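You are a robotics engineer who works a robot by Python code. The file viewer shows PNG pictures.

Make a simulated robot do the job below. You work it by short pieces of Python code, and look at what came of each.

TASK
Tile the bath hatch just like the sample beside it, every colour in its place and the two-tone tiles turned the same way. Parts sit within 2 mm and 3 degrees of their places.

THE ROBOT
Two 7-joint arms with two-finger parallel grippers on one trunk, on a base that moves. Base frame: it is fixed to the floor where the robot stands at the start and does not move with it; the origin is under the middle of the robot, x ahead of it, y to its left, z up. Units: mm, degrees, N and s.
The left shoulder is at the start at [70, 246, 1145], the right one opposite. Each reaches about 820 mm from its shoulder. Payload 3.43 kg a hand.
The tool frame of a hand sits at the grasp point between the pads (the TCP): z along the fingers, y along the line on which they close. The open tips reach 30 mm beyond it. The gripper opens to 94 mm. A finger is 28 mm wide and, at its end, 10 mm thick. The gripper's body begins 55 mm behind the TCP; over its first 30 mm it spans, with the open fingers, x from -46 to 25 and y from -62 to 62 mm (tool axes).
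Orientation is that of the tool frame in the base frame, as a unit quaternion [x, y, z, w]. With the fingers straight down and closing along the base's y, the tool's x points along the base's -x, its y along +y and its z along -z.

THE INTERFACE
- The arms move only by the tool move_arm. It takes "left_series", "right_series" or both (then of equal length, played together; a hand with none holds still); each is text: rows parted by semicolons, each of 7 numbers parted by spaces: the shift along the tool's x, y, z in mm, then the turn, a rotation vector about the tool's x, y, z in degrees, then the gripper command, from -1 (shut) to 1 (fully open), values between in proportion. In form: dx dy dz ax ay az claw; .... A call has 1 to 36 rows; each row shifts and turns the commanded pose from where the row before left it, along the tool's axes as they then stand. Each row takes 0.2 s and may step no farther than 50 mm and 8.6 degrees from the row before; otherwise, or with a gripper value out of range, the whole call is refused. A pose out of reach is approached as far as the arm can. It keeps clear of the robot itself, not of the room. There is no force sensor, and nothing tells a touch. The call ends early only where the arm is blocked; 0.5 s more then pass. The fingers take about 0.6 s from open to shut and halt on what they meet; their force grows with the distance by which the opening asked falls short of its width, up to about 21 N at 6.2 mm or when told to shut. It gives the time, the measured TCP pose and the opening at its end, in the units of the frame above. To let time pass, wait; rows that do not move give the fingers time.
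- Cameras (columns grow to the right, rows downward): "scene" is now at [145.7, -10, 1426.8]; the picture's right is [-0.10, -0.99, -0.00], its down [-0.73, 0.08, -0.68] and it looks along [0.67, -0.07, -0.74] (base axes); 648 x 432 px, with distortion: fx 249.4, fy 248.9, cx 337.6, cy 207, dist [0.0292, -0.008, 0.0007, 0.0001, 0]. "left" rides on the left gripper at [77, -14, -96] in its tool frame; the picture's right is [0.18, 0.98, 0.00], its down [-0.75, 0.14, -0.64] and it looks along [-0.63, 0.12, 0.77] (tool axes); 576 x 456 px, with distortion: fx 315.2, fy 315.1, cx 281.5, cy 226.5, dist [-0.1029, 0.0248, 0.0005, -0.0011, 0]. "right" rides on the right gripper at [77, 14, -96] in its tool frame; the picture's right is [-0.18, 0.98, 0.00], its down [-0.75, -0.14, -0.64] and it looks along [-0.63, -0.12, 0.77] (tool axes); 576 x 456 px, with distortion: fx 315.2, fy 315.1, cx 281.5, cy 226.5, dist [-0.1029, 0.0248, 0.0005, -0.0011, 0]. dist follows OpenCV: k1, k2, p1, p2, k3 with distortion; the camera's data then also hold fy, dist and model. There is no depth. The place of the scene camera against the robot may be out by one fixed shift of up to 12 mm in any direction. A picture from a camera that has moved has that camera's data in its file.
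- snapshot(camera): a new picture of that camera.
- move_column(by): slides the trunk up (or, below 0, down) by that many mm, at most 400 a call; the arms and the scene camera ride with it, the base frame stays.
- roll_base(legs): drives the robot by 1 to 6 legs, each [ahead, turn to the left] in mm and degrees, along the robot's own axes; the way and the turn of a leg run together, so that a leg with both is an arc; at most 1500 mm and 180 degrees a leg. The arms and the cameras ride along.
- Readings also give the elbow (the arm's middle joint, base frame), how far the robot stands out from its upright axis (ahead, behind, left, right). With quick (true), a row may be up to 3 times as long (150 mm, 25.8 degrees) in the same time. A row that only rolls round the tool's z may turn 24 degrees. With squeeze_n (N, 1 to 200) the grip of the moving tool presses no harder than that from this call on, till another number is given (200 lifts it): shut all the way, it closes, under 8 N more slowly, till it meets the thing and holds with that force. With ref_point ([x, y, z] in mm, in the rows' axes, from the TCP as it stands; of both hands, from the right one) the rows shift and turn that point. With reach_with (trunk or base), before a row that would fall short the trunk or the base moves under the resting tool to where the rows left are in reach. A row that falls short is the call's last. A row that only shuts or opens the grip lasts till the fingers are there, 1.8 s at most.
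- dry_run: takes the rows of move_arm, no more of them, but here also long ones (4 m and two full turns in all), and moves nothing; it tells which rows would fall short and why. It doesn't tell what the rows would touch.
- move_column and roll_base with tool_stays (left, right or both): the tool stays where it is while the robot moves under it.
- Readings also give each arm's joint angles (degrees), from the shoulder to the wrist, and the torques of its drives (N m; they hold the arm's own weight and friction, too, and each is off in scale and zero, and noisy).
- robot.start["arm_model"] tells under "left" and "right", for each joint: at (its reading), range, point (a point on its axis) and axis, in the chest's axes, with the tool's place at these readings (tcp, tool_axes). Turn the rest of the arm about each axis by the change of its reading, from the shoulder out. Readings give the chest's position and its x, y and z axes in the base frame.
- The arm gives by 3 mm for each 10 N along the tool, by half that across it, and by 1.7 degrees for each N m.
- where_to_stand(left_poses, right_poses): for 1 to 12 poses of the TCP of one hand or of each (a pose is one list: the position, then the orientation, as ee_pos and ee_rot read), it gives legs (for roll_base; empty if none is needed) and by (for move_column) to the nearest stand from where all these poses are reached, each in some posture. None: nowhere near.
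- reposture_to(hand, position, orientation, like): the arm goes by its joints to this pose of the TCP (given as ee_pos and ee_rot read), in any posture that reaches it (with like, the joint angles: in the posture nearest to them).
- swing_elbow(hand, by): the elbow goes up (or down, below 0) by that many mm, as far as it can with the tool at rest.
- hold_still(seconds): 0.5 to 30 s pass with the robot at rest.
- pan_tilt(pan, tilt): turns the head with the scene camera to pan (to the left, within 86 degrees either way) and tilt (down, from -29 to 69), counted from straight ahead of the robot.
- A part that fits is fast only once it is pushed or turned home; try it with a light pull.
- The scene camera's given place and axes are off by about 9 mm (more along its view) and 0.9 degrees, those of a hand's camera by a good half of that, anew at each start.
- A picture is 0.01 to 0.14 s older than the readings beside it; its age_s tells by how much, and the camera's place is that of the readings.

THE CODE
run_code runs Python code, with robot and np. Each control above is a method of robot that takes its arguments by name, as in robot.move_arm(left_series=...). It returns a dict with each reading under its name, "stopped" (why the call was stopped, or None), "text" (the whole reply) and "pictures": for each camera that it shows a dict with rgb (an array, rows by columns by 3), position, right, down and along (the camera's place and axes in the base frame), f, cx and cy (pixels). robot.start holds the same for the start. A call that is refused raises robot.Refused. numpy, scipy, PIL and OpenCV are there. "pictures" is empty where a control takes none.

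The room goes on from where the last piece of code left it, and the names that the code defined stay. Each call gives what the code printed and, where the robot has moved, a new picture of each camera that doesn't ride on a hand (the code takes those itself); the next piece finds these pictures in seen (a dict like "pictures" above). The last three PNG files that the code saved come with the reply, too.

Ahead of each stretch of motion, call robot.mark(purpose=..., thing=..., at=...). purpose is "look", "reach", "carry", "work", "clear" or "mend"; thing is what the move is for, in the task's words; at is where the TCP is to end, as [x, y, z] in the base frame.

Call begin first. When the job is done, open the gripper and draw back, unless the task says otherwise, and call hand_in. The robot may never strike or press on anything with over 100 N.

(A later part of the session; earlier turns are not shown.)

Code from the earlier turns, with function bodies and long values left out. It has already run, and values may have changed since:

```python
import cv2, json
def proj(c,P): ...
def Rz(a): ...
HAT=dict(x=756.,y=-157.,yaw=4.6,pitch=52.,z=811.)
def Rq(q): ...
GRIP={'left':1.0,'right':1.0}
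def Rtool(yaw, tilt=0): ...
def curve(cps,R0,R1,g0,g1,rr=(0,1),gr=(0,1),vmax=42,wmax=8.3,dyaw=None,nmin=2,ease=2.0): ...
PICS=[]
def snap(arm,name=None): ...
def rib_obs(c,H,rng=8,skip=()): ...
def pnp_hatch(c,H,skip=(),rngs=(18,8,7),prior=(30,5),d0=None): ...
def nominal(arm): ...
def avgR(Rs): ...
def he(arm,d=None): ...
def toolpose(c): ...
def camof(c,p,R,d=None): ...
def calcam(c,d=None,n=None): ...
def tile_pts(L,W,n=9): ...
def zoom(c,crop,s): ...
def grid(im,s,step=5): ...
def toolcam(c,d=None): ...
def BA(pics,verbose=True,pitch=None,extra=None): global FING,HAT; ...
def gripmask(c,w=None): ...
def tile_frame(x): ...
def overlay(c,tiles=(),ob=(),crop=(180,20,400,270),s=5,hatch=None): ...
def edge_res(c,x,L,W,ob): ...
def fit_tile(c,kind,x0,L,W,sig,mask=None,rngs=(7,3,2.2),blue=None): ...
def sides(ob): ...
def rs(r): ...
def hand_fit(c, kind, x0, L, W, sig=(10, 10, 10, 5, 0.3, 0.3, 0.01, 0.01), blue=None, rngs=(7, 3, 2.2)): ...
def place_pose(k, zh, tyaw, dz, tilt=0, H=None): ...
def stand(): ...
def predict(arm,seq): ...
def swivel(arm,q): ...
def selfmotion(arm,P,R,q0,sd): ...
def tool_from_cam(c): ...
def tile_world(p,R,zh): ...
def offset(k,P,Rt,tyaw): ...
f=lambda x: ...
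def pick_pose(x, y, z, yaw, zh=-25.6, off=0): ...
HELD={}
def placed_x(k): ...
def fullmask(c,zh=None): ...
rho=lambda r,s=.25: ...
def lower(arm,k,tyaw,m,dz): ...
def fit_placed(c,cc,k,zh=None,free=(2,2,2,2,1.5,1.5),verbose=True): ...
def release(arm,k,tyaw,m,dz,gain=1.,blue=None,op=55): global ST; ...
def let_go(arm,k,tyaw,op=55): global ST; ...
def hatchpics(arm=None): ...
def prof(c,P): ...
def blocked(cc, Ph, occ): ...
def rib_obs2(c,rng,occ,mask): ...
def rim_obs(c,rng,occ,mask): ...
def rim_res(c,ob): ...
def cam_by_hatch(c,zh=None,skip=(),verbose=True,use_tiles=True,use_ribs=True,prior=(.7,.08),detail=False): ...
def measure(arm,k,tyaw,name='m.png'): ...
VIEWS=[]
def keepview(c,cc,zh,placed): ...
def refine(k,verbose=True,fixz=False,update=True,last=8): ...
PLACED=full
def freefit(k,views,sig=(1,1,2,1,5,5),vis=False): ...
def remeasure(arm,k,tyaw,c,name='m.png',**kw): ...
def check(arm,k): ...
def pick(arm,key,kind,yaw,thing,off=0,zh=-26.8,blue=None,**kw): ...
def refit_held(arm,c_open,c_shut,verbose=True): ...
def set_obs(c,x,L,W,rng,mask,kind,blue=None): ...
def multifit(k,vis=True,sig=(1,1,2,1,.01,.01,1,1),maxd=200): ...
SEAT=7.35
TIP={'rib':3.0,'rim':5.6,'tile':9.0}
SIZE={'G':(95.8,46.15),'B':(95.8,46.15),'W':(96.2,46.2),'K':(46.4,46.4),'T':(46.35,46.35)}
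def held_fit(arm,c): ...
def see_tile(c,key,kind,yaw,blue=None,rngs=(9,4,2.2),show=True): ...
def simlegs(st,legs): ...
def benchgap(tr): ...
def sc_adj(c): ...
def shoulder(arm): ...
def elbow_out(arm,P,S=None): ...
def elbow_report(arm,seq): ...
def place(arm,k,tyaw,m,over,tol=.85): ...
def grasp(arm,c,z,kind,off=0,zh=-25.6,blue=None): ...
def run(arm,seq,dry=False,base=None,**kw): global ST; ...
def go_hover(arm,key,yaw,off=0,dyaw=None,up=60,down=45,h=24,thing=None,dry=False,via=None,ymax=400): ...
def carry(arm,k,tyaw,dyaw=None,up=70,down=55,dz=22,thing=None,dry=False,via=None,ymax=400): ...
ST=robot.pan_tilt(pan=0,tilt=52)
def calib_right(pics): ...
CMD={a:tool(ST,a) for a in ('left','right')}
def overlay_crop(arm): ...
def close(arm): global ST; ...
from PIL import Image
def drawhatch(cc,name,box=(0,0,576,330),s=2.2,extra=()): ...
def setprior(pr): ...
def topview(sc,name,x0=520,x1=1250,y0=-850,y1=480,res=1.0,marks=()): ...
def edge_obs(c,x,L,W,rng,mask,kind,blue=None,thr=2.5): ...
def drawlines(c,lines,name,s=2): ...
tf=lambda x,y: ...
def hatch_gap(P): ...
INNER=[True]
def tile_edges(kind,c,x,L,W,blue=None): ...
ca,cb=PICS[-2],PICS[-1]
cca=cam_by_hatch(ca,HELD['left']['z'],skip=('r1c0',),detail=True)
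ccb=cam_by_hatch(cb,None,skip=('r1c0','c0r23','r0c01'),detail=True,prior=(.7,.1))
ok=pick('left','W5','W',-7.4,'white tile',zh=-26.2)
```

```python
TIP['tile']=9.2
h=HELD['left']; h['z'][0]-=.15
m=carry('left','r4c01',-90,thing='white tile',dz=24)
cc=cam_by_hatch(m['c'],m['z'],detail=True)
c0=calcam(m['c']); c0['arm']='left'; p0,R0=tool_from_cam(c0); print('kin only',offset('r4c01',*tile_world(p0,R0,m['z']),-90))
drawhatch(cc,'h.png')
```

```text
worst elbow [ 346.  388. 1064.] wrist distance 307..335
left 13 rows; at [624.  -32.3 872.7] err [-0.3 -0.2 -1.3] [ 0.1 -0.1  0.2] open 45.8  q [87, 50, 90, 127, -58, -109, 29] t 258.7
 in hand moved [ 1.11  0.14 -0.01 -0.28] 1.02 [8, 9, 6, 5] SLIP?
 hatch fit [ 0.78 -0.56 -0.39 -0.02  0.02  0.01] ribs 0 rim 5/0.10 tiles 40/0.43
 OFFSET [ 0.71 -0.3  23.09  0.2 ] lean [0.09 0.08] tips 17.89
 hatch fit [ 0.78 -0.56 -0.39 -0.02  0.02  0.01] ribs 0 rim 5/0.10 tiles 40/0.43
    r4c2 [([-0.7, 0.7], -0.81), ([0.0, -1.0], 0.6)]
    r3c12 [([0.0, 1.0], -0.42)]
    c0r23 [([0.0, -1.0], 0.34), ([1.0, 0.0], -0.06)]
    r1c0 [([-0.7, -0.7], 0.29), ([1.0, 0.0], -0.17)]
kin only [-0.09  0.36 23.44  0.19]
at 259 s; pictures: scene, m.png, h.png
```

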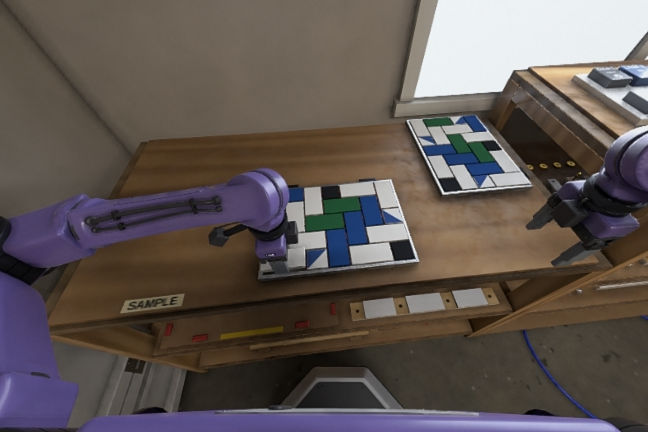

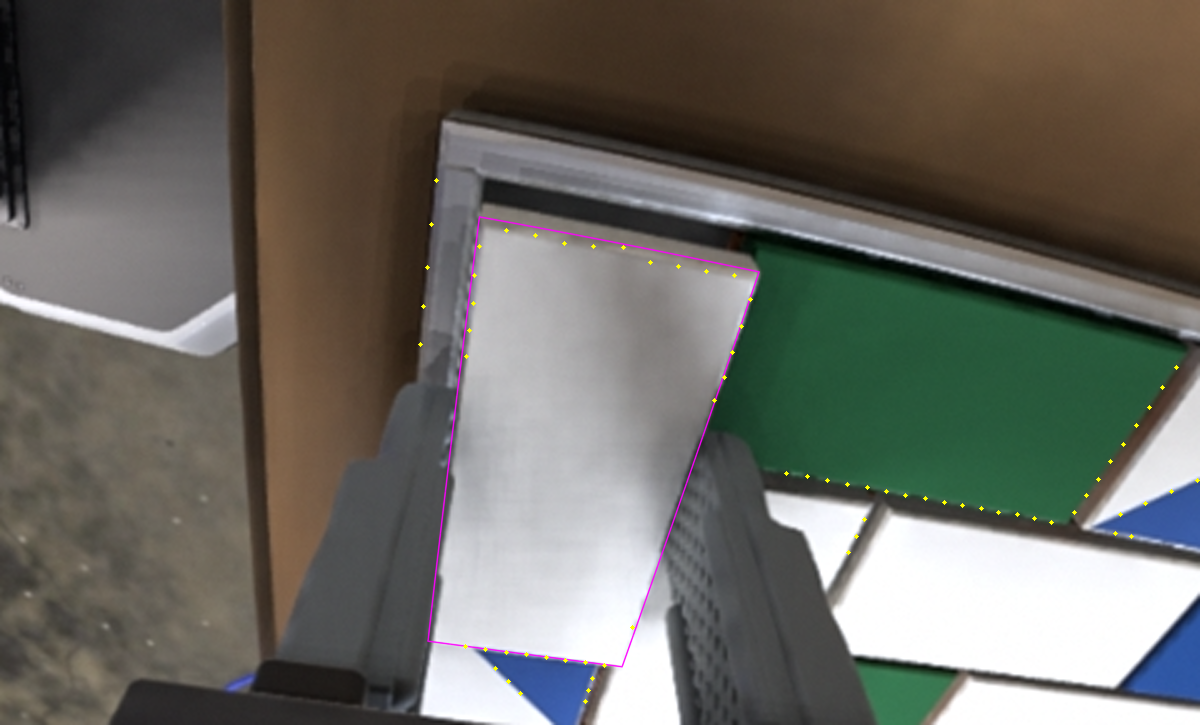

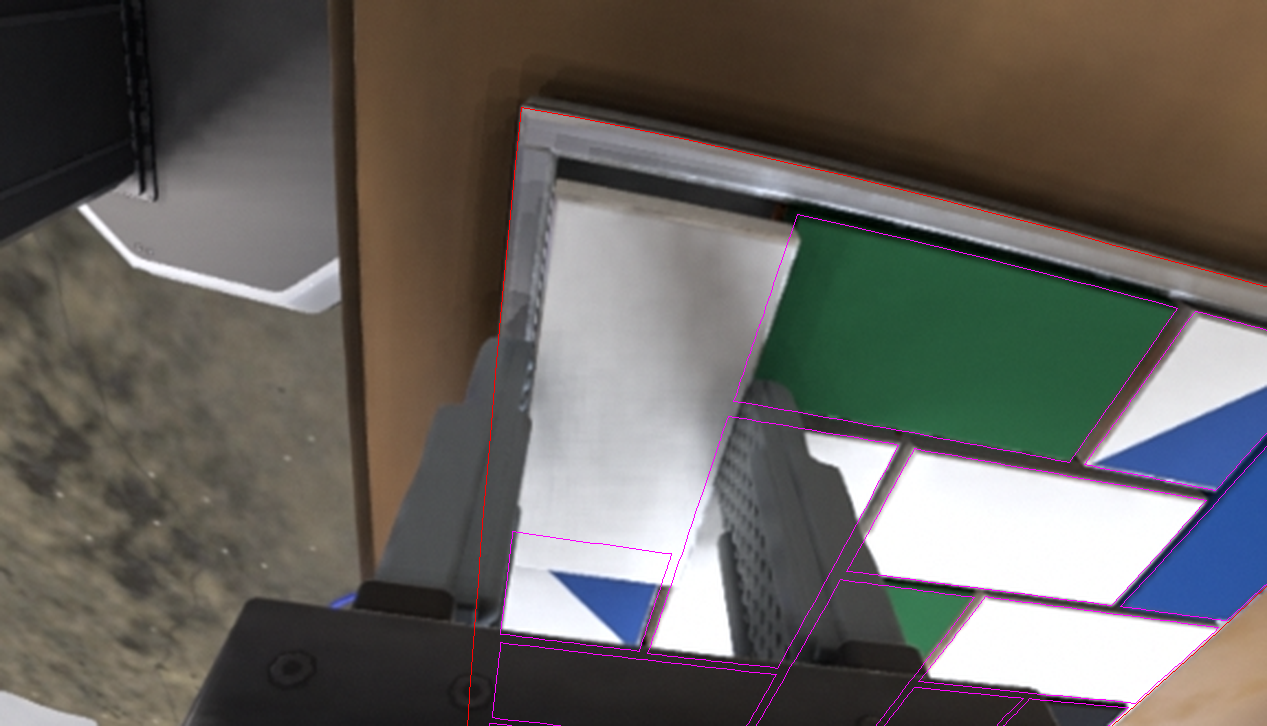

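```python
m=place('left','r4c01',-90,m,'tile')
```

```text
left 3 rows; at [624.8 -31.3 865.9] err [0.5 0.8 1.6] [ 0.1 -0.1  0.2] open 45.8  q [86, 50, 90, 127, -60, -108, 28] t 259.8
 in hand moved [ 1.19  0.1  -0.01 -0.3 ] 0.91 [8, 9, 8, 5] SLIP?
 hatch fit [-0.18 -0.5  -0.54 -0.   -0.03 -0.  ] ribs 0 rim 5/0.05 tiles 31/0.40
 OFFSET [ 0.64  0.55 14.58  0.23] lean [0.06 0.11] tips 9.38
 hatch fit [ 0.45  0.02 -1.34  0.05 -0.    0.01] ribs 0 rim 5/0.09 tiles 39/0.52
 tips 9.01 opening 55.1
 placed r4c01 [ 0.83 -0.21  5.84 -0.25] tilt [-1.26 -0.73] 0.4 [9, 9, 19, 13]
 refined r4c01 [ 0.46  0.13  7.35 -0.26] views 1 res 0.49
at 261 s; pictures: scene, m2.png, rel.png
```

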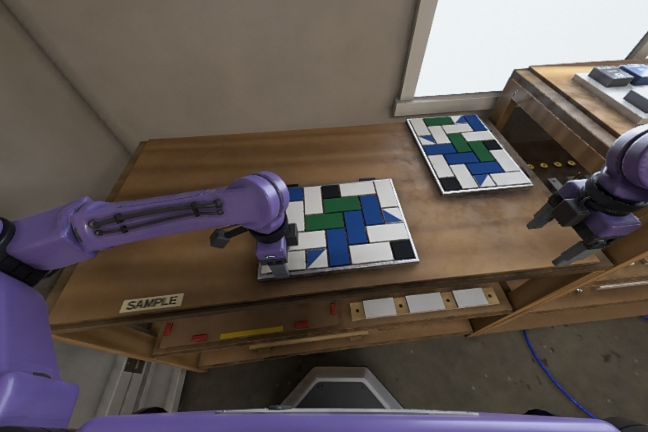

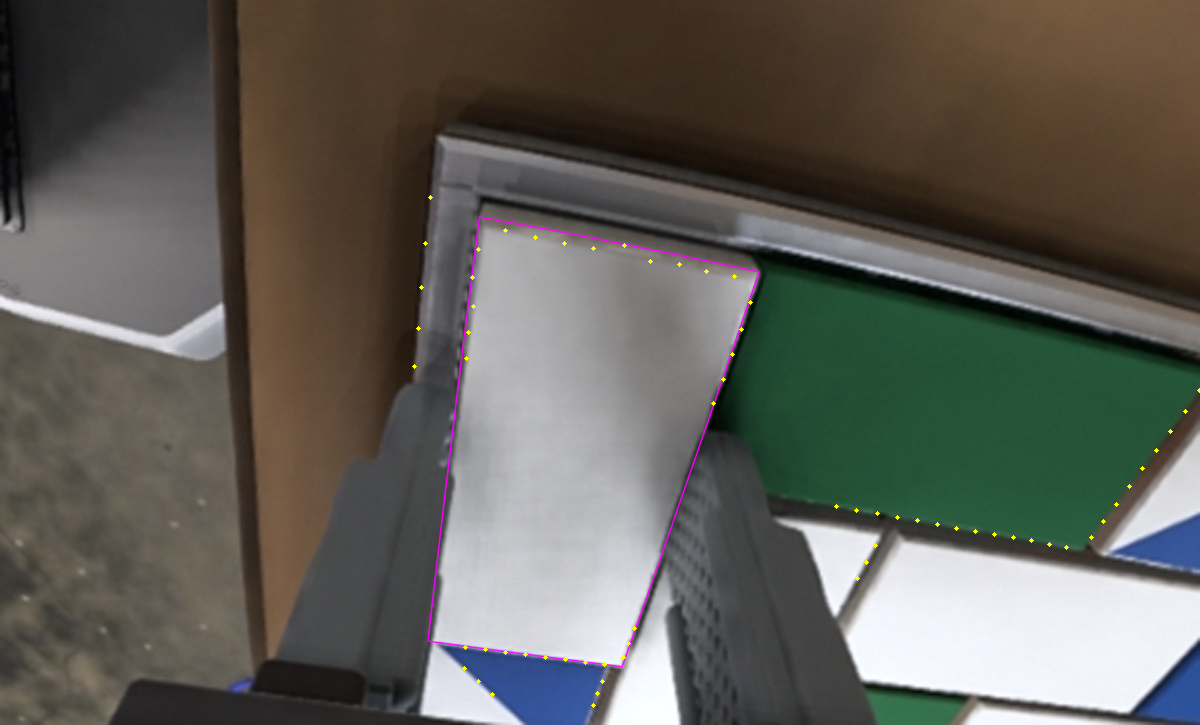

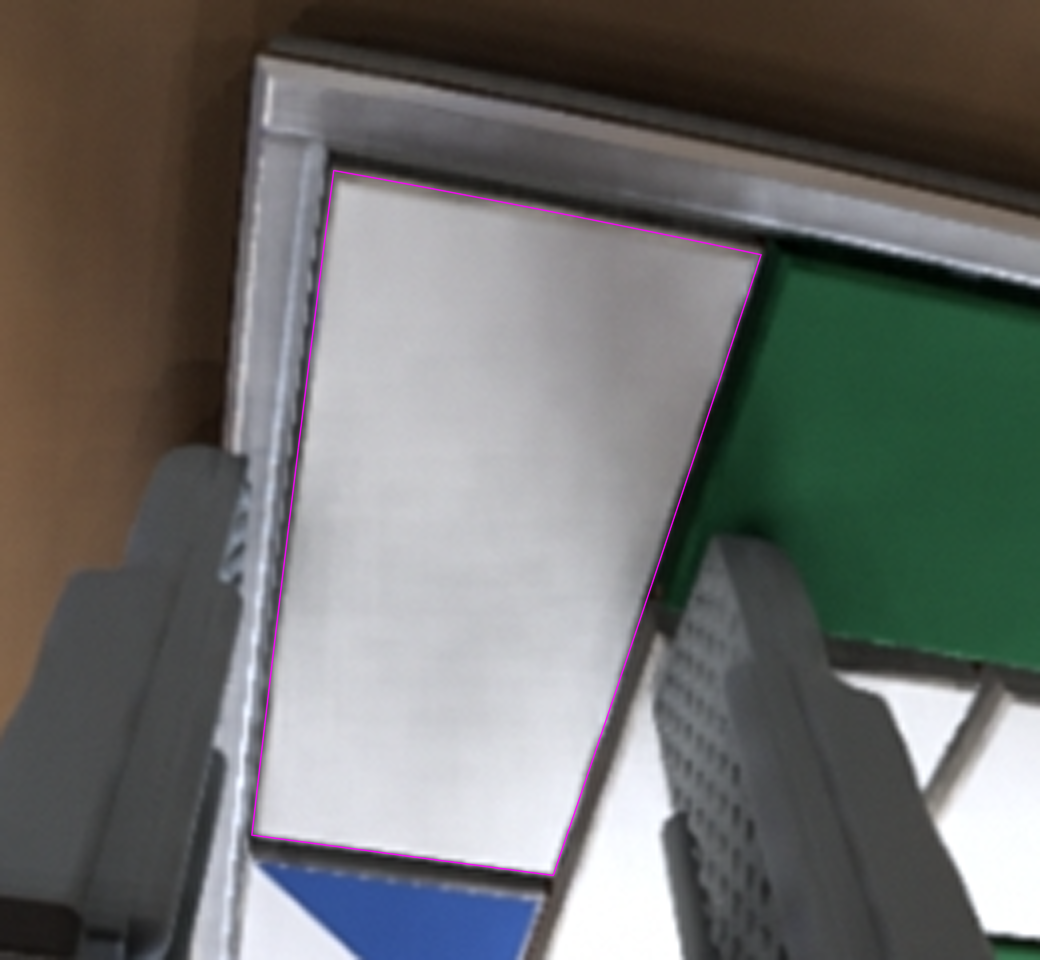

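```python
p,R=CMD['left']; T=np.array([655.,-30,1020])
seq=curve([p,p+[0,0,50],p+[0,0,100],T],R,Rtool(-82),GRIP['left'],1.0,rr=(.2,.95),gr=(.2,.8))
t=run('left',seq,dry=True); elbow_report('left',seq); print(t)
if 'every row is in reach' in t:
    robot.mark(purpose='clear',thing='tiled hatch',at=T.tolist()); r=run('left',seq)
    cF=snap('left','final'); Image.fromarray(cF['rgb']).crop((0,0,576,380)).resize((1440,950),Image.LANCZOS).save('full.png')
```

```text
worst elbow [ 532.  291. 1072.] wrist distance 334..386
every row is in reach
left 6 rows; at [ 655.4  -31.2 1020.3] err [ 0.4 -1.2  0.3] [ 0.  -0.2 -0.1] open 93.9  q [108, 46, 94, 115, -29, -124, 34] t 262.4
at 262 s; pictures: scene, full.png
```

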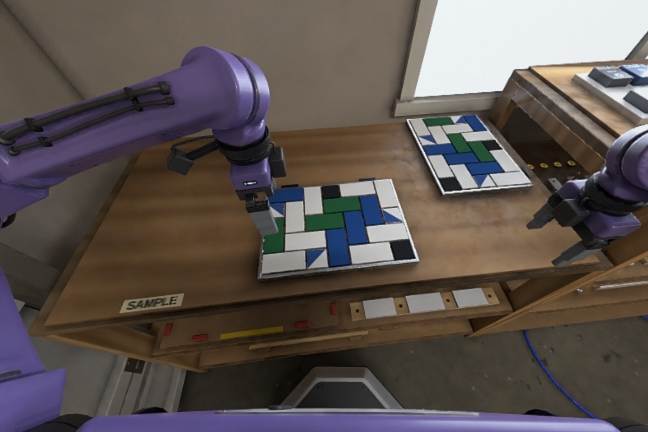

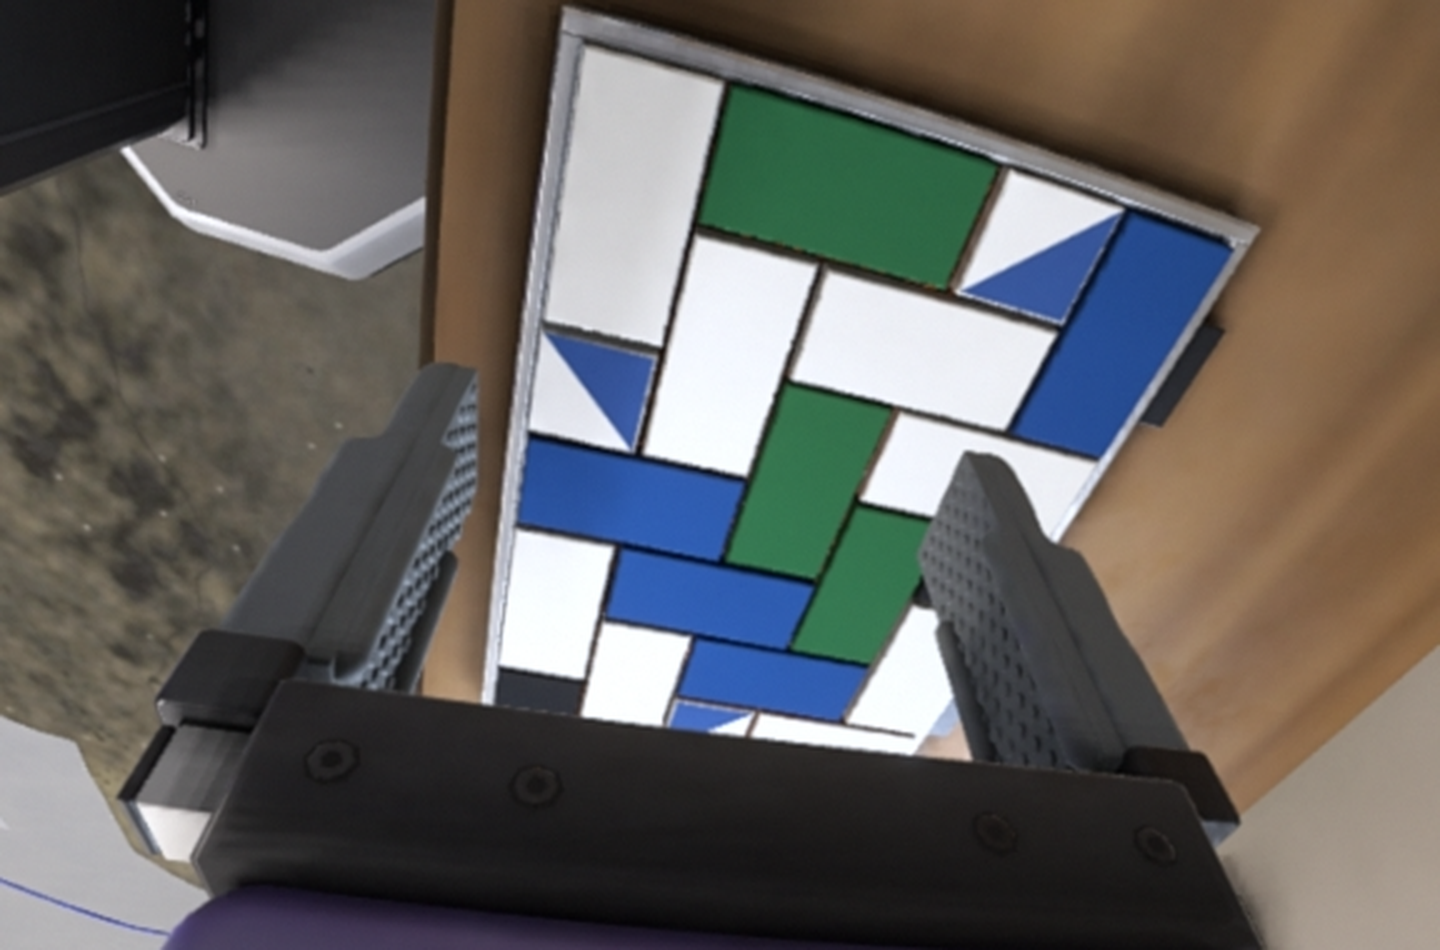

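```python
ccF=cam_by_hatch(cF,None,use_ribs=False,prior=(1.5,.15)); mask=fullmask(cF,None)
for k,t in PLACED.items():
    e0=t['e'].copy(); t['e']=np.array([0,0,SEAT,0.]); x=placed_x(k); t['e']=e0; L,W=SIZE[t['kind']]
    ob=set_obs(ccF,x,L,W,3.2,mask,t['kind'],t['blue']); p,R=tile_frame(x); out=[]
    for n in sorted({tuple(np.round(b[1][:2],1)) for b in ob}):
        o=[b for b in ob if tuple(np.round(b[1][:2],1))==n]; d=[]
        for b in o:
            a=b[0]*[L/2,W/2,1]+b[3]; A=proj(ccF,np.array([a,a+b[1]*1.,a+np.cross([0,0,1],b[1])])@R.T+p); tt=A[2]-A[0]; nn=np.array([tt[1],-tt[0]])
            d.append(((b[2]-A[0])@nn)/((A[1]-A[0])@nn))
        nh=Rz(t['tyaw'])@np.r_[n,0]; nm={(1,0):'far',(-1,0):'near',(0,1):'left',(0,-1):'right'}.get(tuple(int(round(u)) for u in nh[:2]),'diag')
        if len(d)>2: out.append('%s %.1f(%.1f..%.1f)'%(nm,np.median(d),np.mean(d[:2]),np.mean(d[-2:])))
    print(k,t['kind'],np.round(e0[[0,1,3]],1),'|',', '.join(out))
keepview(cF,ccF,None,PLACED)
for k in ['r4c01','r4c45','r3c12','c0r23','r1c0','r4c2','c3r34','c4r23','r3c56','r2c23']:
    vs=[v for v in VIEWS if k in v['placed']]
    try: freefit(k,vs)
    except Exception as ex: print(k,ex)
sv={k:t['e'].copy() for k,t in PLACED.items()}
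for t in PLACED.values(): t['e']=np.array([0,0,SEAT,0.])
drawhatch(ccF,'h.png',box=(180,0,520,310),s=3.6)
for k,t in PLACED.items(): t['e']=sv[k]
```

```text
hatch fit [ 0.1   0.58 -0.11 -0.02 -0.02 -0.02] ribs 0 rim 49/0.18 tiles 300/0.28
r1c34 G [-0.1  0.4 -0.3] | left 0.2(0.3..0.2), near -0.1(0.2..-0.2), far -0.6(-0.5..-0.8), right -0.4(-0.6..-0.3)
r0c3 K [-0.5 -0.   0. ] | 
r2c6 T [-0.3 -0.3 -0. ] | 
c6r01 W [-0.2 -0.7 -0.1] | 
r0c45 W [ 0.2 -0.6 -0. ] | near -0.3(-0.1..-0.5)
r4c6 K [-0.   0.4  0. ] | 
r0c01 B [ 0.3 -0.3 -0.1] | left -0.2(-0.2..-0.1), near -0.7(-0.8..-0.7), far 0.6(0.7..0.5), right 0.7(0.7..0.7)
c1r12 W [ 0.4 -0.4  0.3] | near -0.2(-0.4..-0.1), right 0.5(0.8..0.0), left -0.5(-0.9..-0.2), far 0.7(0.8..0.6)
c2r01 W [ 0.1 -0.1 -0.2] | near 0.2(0.1..0.2), right 0.2(0.2..0.2), left -0.1(-0.2..-0.0), far -0.7(-0.7..-0.8)
c5r12 B [-0.1  0.2 -0. ] | near 0.8(0.6..0.9), right -0.2(-0.2..-0.2), left -0.3(-1.5..-0.1), far -0.5(-0.6..-0.5)
r3c56 W [-0.4 -0.   0. ] | far -0.3(-0.3..-0.1), near 0.7(0.8..0.6), left -0.6(-0.5..-0.8)
r2c23 G [-0.4  0.1 -0. ] | right -0.3(-0.2..-0.3), far -0.7(-1.1..-0.4), near 0.3(-0.2..0.6), left 0.5(0.6..0.5)
r4c2 T [0.3 0.3 0. ] | right 0.5(0.8..0.3), diag 0.5(0.9..0.3), far -0.3(-0.5..-0.1), near 0.0(-0.0..-0.2), left -0.3(-0.5..-0.1)
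c4r23 B [ 0.6 -0.4 -0.3] | near -0.1(-0.1..-0.1), right 0.1(0.2..-0.5), left -0.7(-1.2..-0.4), far 0.5(0.5..0.6)
c3r34 B [ 0.5 -0.4 -0. ] | near -0.4(-0.4..-0.4), right 0.3(0.4..-0.2), left -0.5(-0.8..-0.4), far 0.2(0.4..0.2)
r4c45 W [-0.1 -0.6 -0.2] | left -1.1(-1.4..-0.8), near -0.2(-0.6..-0.2), far -0.2(0.1..-0.3), right 1.1(1.2..0.9)
r3c12 W [-0.5 -0.5  0.2] | left -0.5(-0.7..-0.3), near 0.6(0.7..0.5), far -0.2(-0.4..0.1), right 0.5(0.4..0.4)
c0r23 G [-0.6  0.1 -0.1] | near 0.9(0.9..1.1), right -0.4(-0.3..-0.6), left 0.5(0.4..0.5), far -0.8(-0.8..-0.8)
r1c0 T [ 0.4  0.2 -0.2] | left 0.2(0.1..0.1), diag -0.3(-0.1..-0.4), near -0.6(-0.5..-0.7), far 0.3(0.5..0.2), right -0.3(-0.3..-0.2)
r4c01 W [ 0.5  0.1 -0.3] | left 0.2(0.1..0.3), near -0.3(-0.3..-0.5), far 0.3(0.3..0.2), right -0.1(-0.1..-0.2)
r4c01 [ 0.49  0.07  6.76 -0.3 ] tilt [-0.57 -0.33] +- [0.14 0.51 0.55 0.21 0.79 1.18] 0.3
r4c45 [ 0.03 -1.01  6.37 -0.33] tilt [-0.89 -0.45] +- [0.15 0.79 0.58 0.23 0.9  1.16] 0.21
r3c12 [-0.46  0.07  7.89  0.32] tilt [-0.18  1.09] +- [0.15 0.49 0.27 0.22 0.49 0.61] 0.27
c0r23 [-0.68  0.35  7.55  0.04] tilt [-0.02  0.03] +- [0.35 0.18 0.13 0.31 0.49 0.53] 0.16
r1c0 [ 0.71  0.07  7.31 -0.79] tilt [-1.17 -0.31] +- [0.23 0.32 0.5  0.57 1.13 1.08] 0.22
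r4c2 [ 0.24  0.07  7.72 -0.01] tilt [ 0.02 -0.15] +- [0.06 0.07 0.1  0.19 0.32 0.35] 0.27
c3r34 [ 0.2  -0.38  7.65 -0.06] tilt [-0.13  0.18] +- [0.1  0.08 0.18 0.12 0.3  0.55] 0.22
c4r23 [ 0.49 -0.4   7.25 -0.44] tilt [-0.34 -0.12] +- [0.34 0.1  0.19 0.15 0.34 0.53] 0.17
r3c56 [-0.54 -0.15  7.91 -0.14] tilt [ 0.55 -0.09] +- [0.14 0.63 0.47 0.27 0.42 1.12] 0.2
r2c23 [-0.45  0.12  8.01  0.06] tilt [-0.22 -0.02] +- [0.12 0.07 0.16 0.15 0.22 0.49] 0.29
at 262 s; pictures: h.png
```

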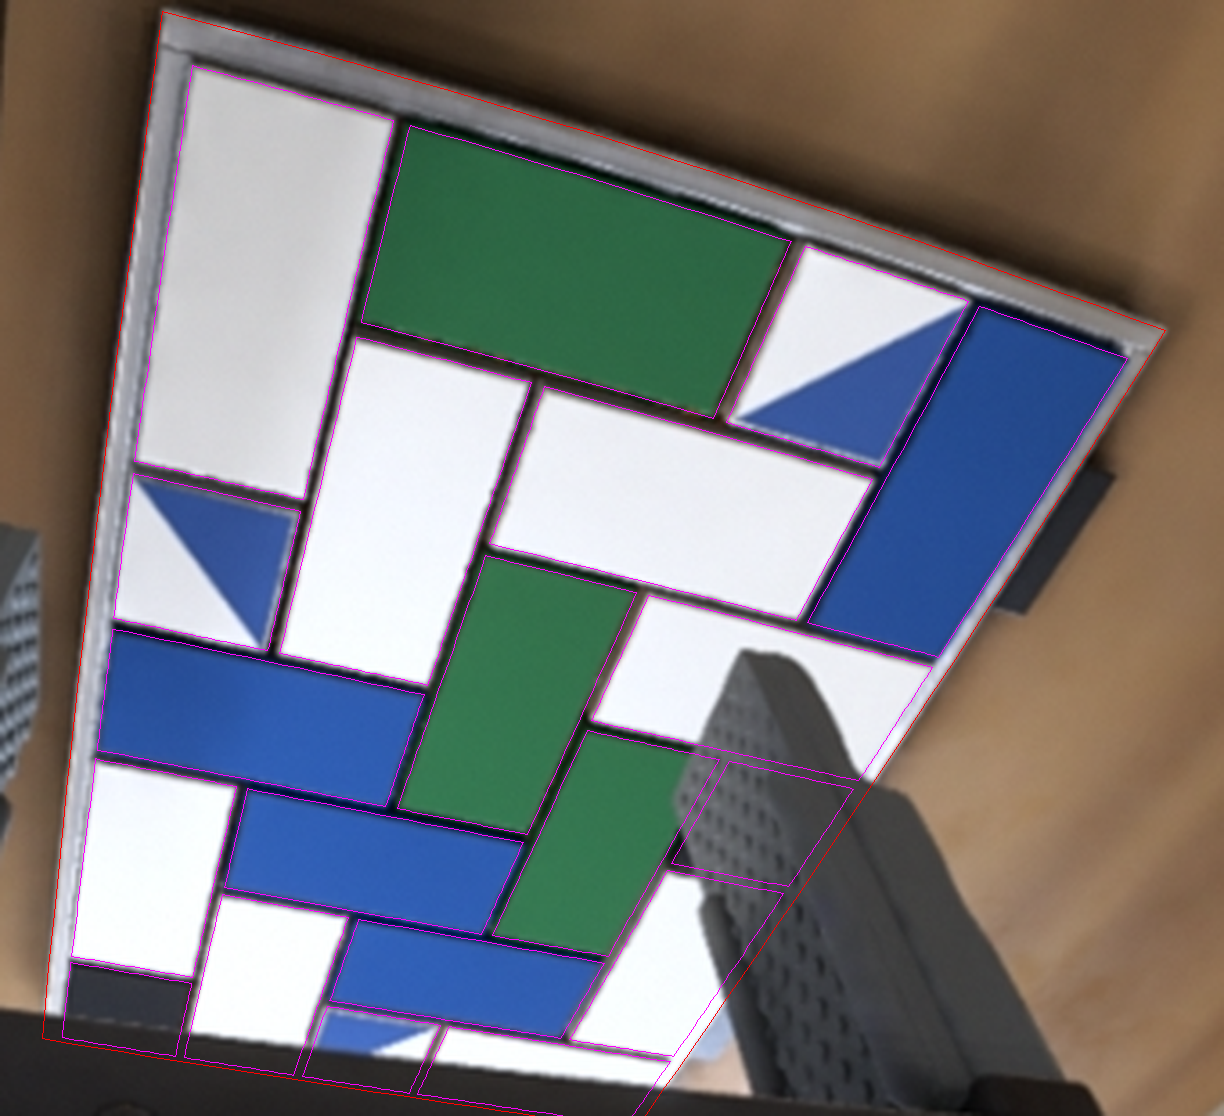

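```python
p,R=CMD['left']; T=np.array([625.,210,1000])
seq=curve([p,p+[0,80,0],T],R,Rtool(-50),GRIP['left'],1.0,rr=(.1,.95))
t=run('left',seq,dry=True); ey=elbow_report('left',seq); print(t)
if 'every row is in reach' in t and ey<400:
    robot.mark(purpose='clear',thing='tiled hatch',at=T.tolist()); r=run('left',seq)
sF=sc_adj(dict(robot.snapshot(camera='scene')['pictures']['scene']))
def ortho_yaw(c,cx,cy,yaw,z,a=145,b=195,res=.5):
    X,Y=np.meshgrid(np.arange(a,-a,-res),np.arange(b,-b,-res),indexing='ij')
    P=np.c_[X.ravel(),Y.ravel(),np.zeros(X.size)]@Rz(yaw).T+[cx,cy,z]; uv=proj(c,P).astype(np.float32)
    return cv2.remap(c['rgb'],uv[:,0].reshape(X.shape),uv[:,1].reshape(X.shape),cv2.INTER_CUBIC)
A=ortho_yaw(sF,HAT['x'],HAT['y'],HAT['yaw'],833); B=ortho_yaw(sF,1000,-555,HAT['yaw']-90,833)
Image.fromarray(np.hstack([A,B])).save('cmp.png')
topview(sF,'top.png')
print(ST['left_ee_pos'],ST['left_opening'],ST['right_ee_pos'],ST['right_opening'])
```

```text
worst elbow [ 346.  384. 1120.] wrist distance 346..384
every row is in reach
left 9 rows; at [624.6 211.6 998.9] err [-0.4  1.6 -1.1] [-0.3 -0.  -0.1] open 93.9  q [114, 90, 86, 124, -27, -136, 39] t 264.8
[624.6, 211.6, 998.9] 93.9 [600.0, -560.7, 949.9] 69.8
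at 265 s; pictures: scene, cmp.png, top.png
```

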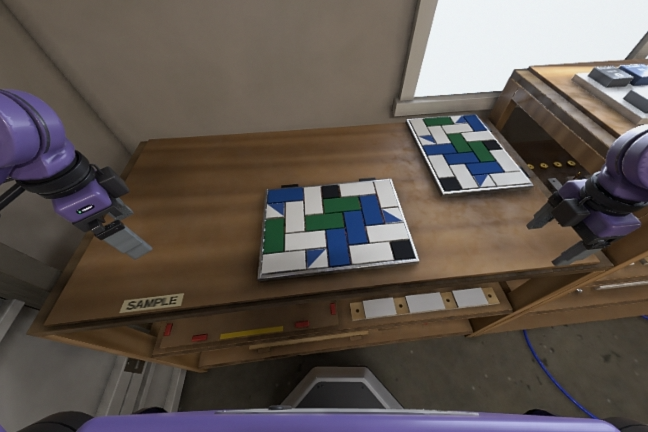

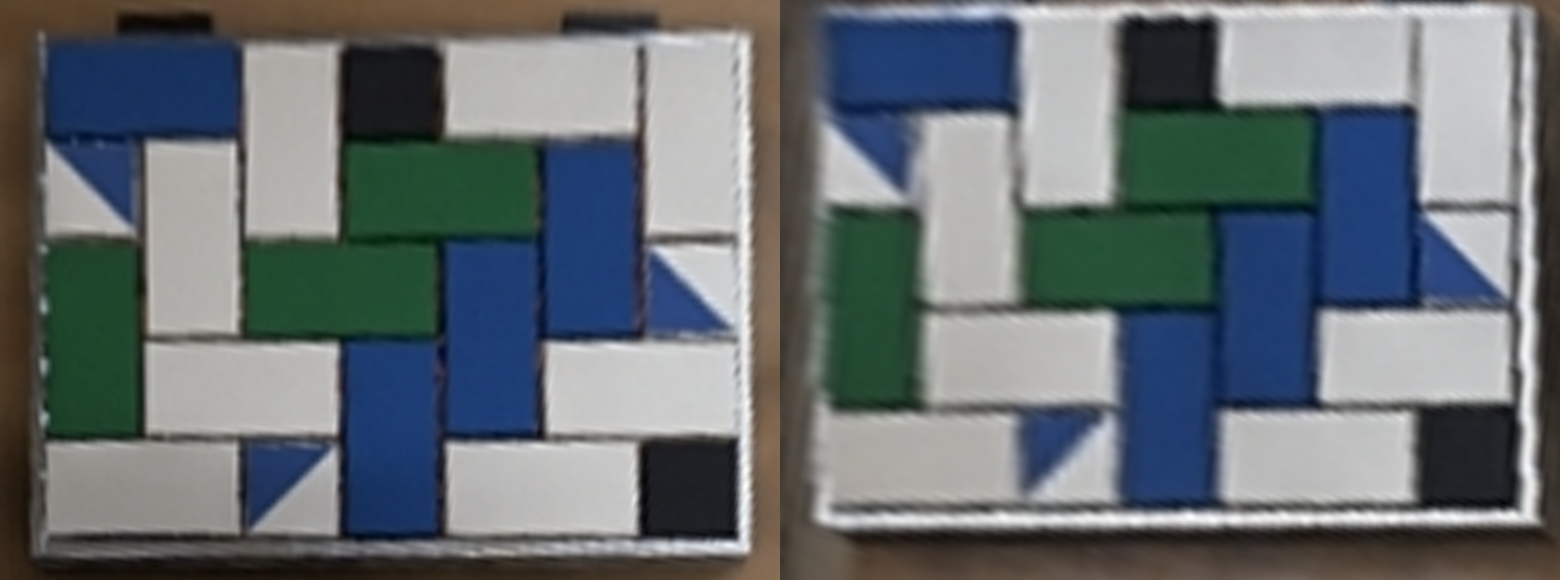

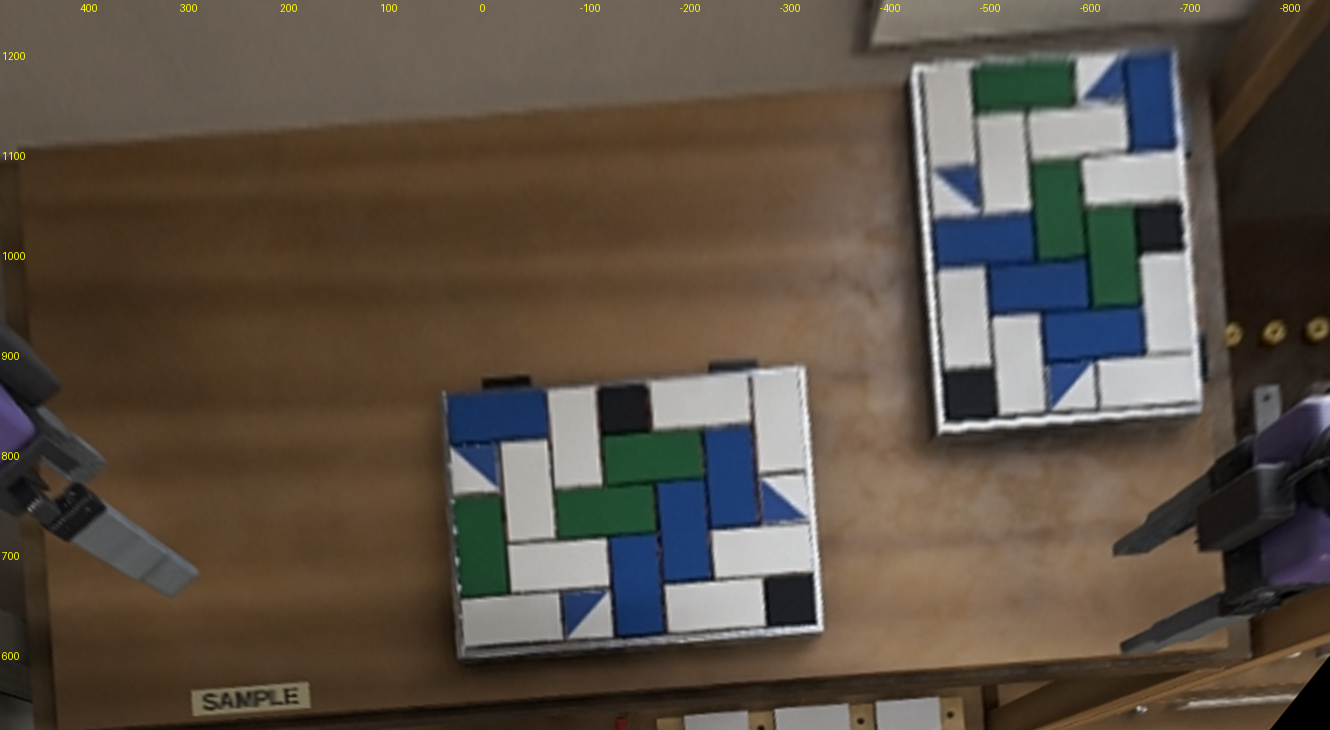

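Request:
hand_in()

```text
Handed in.
```

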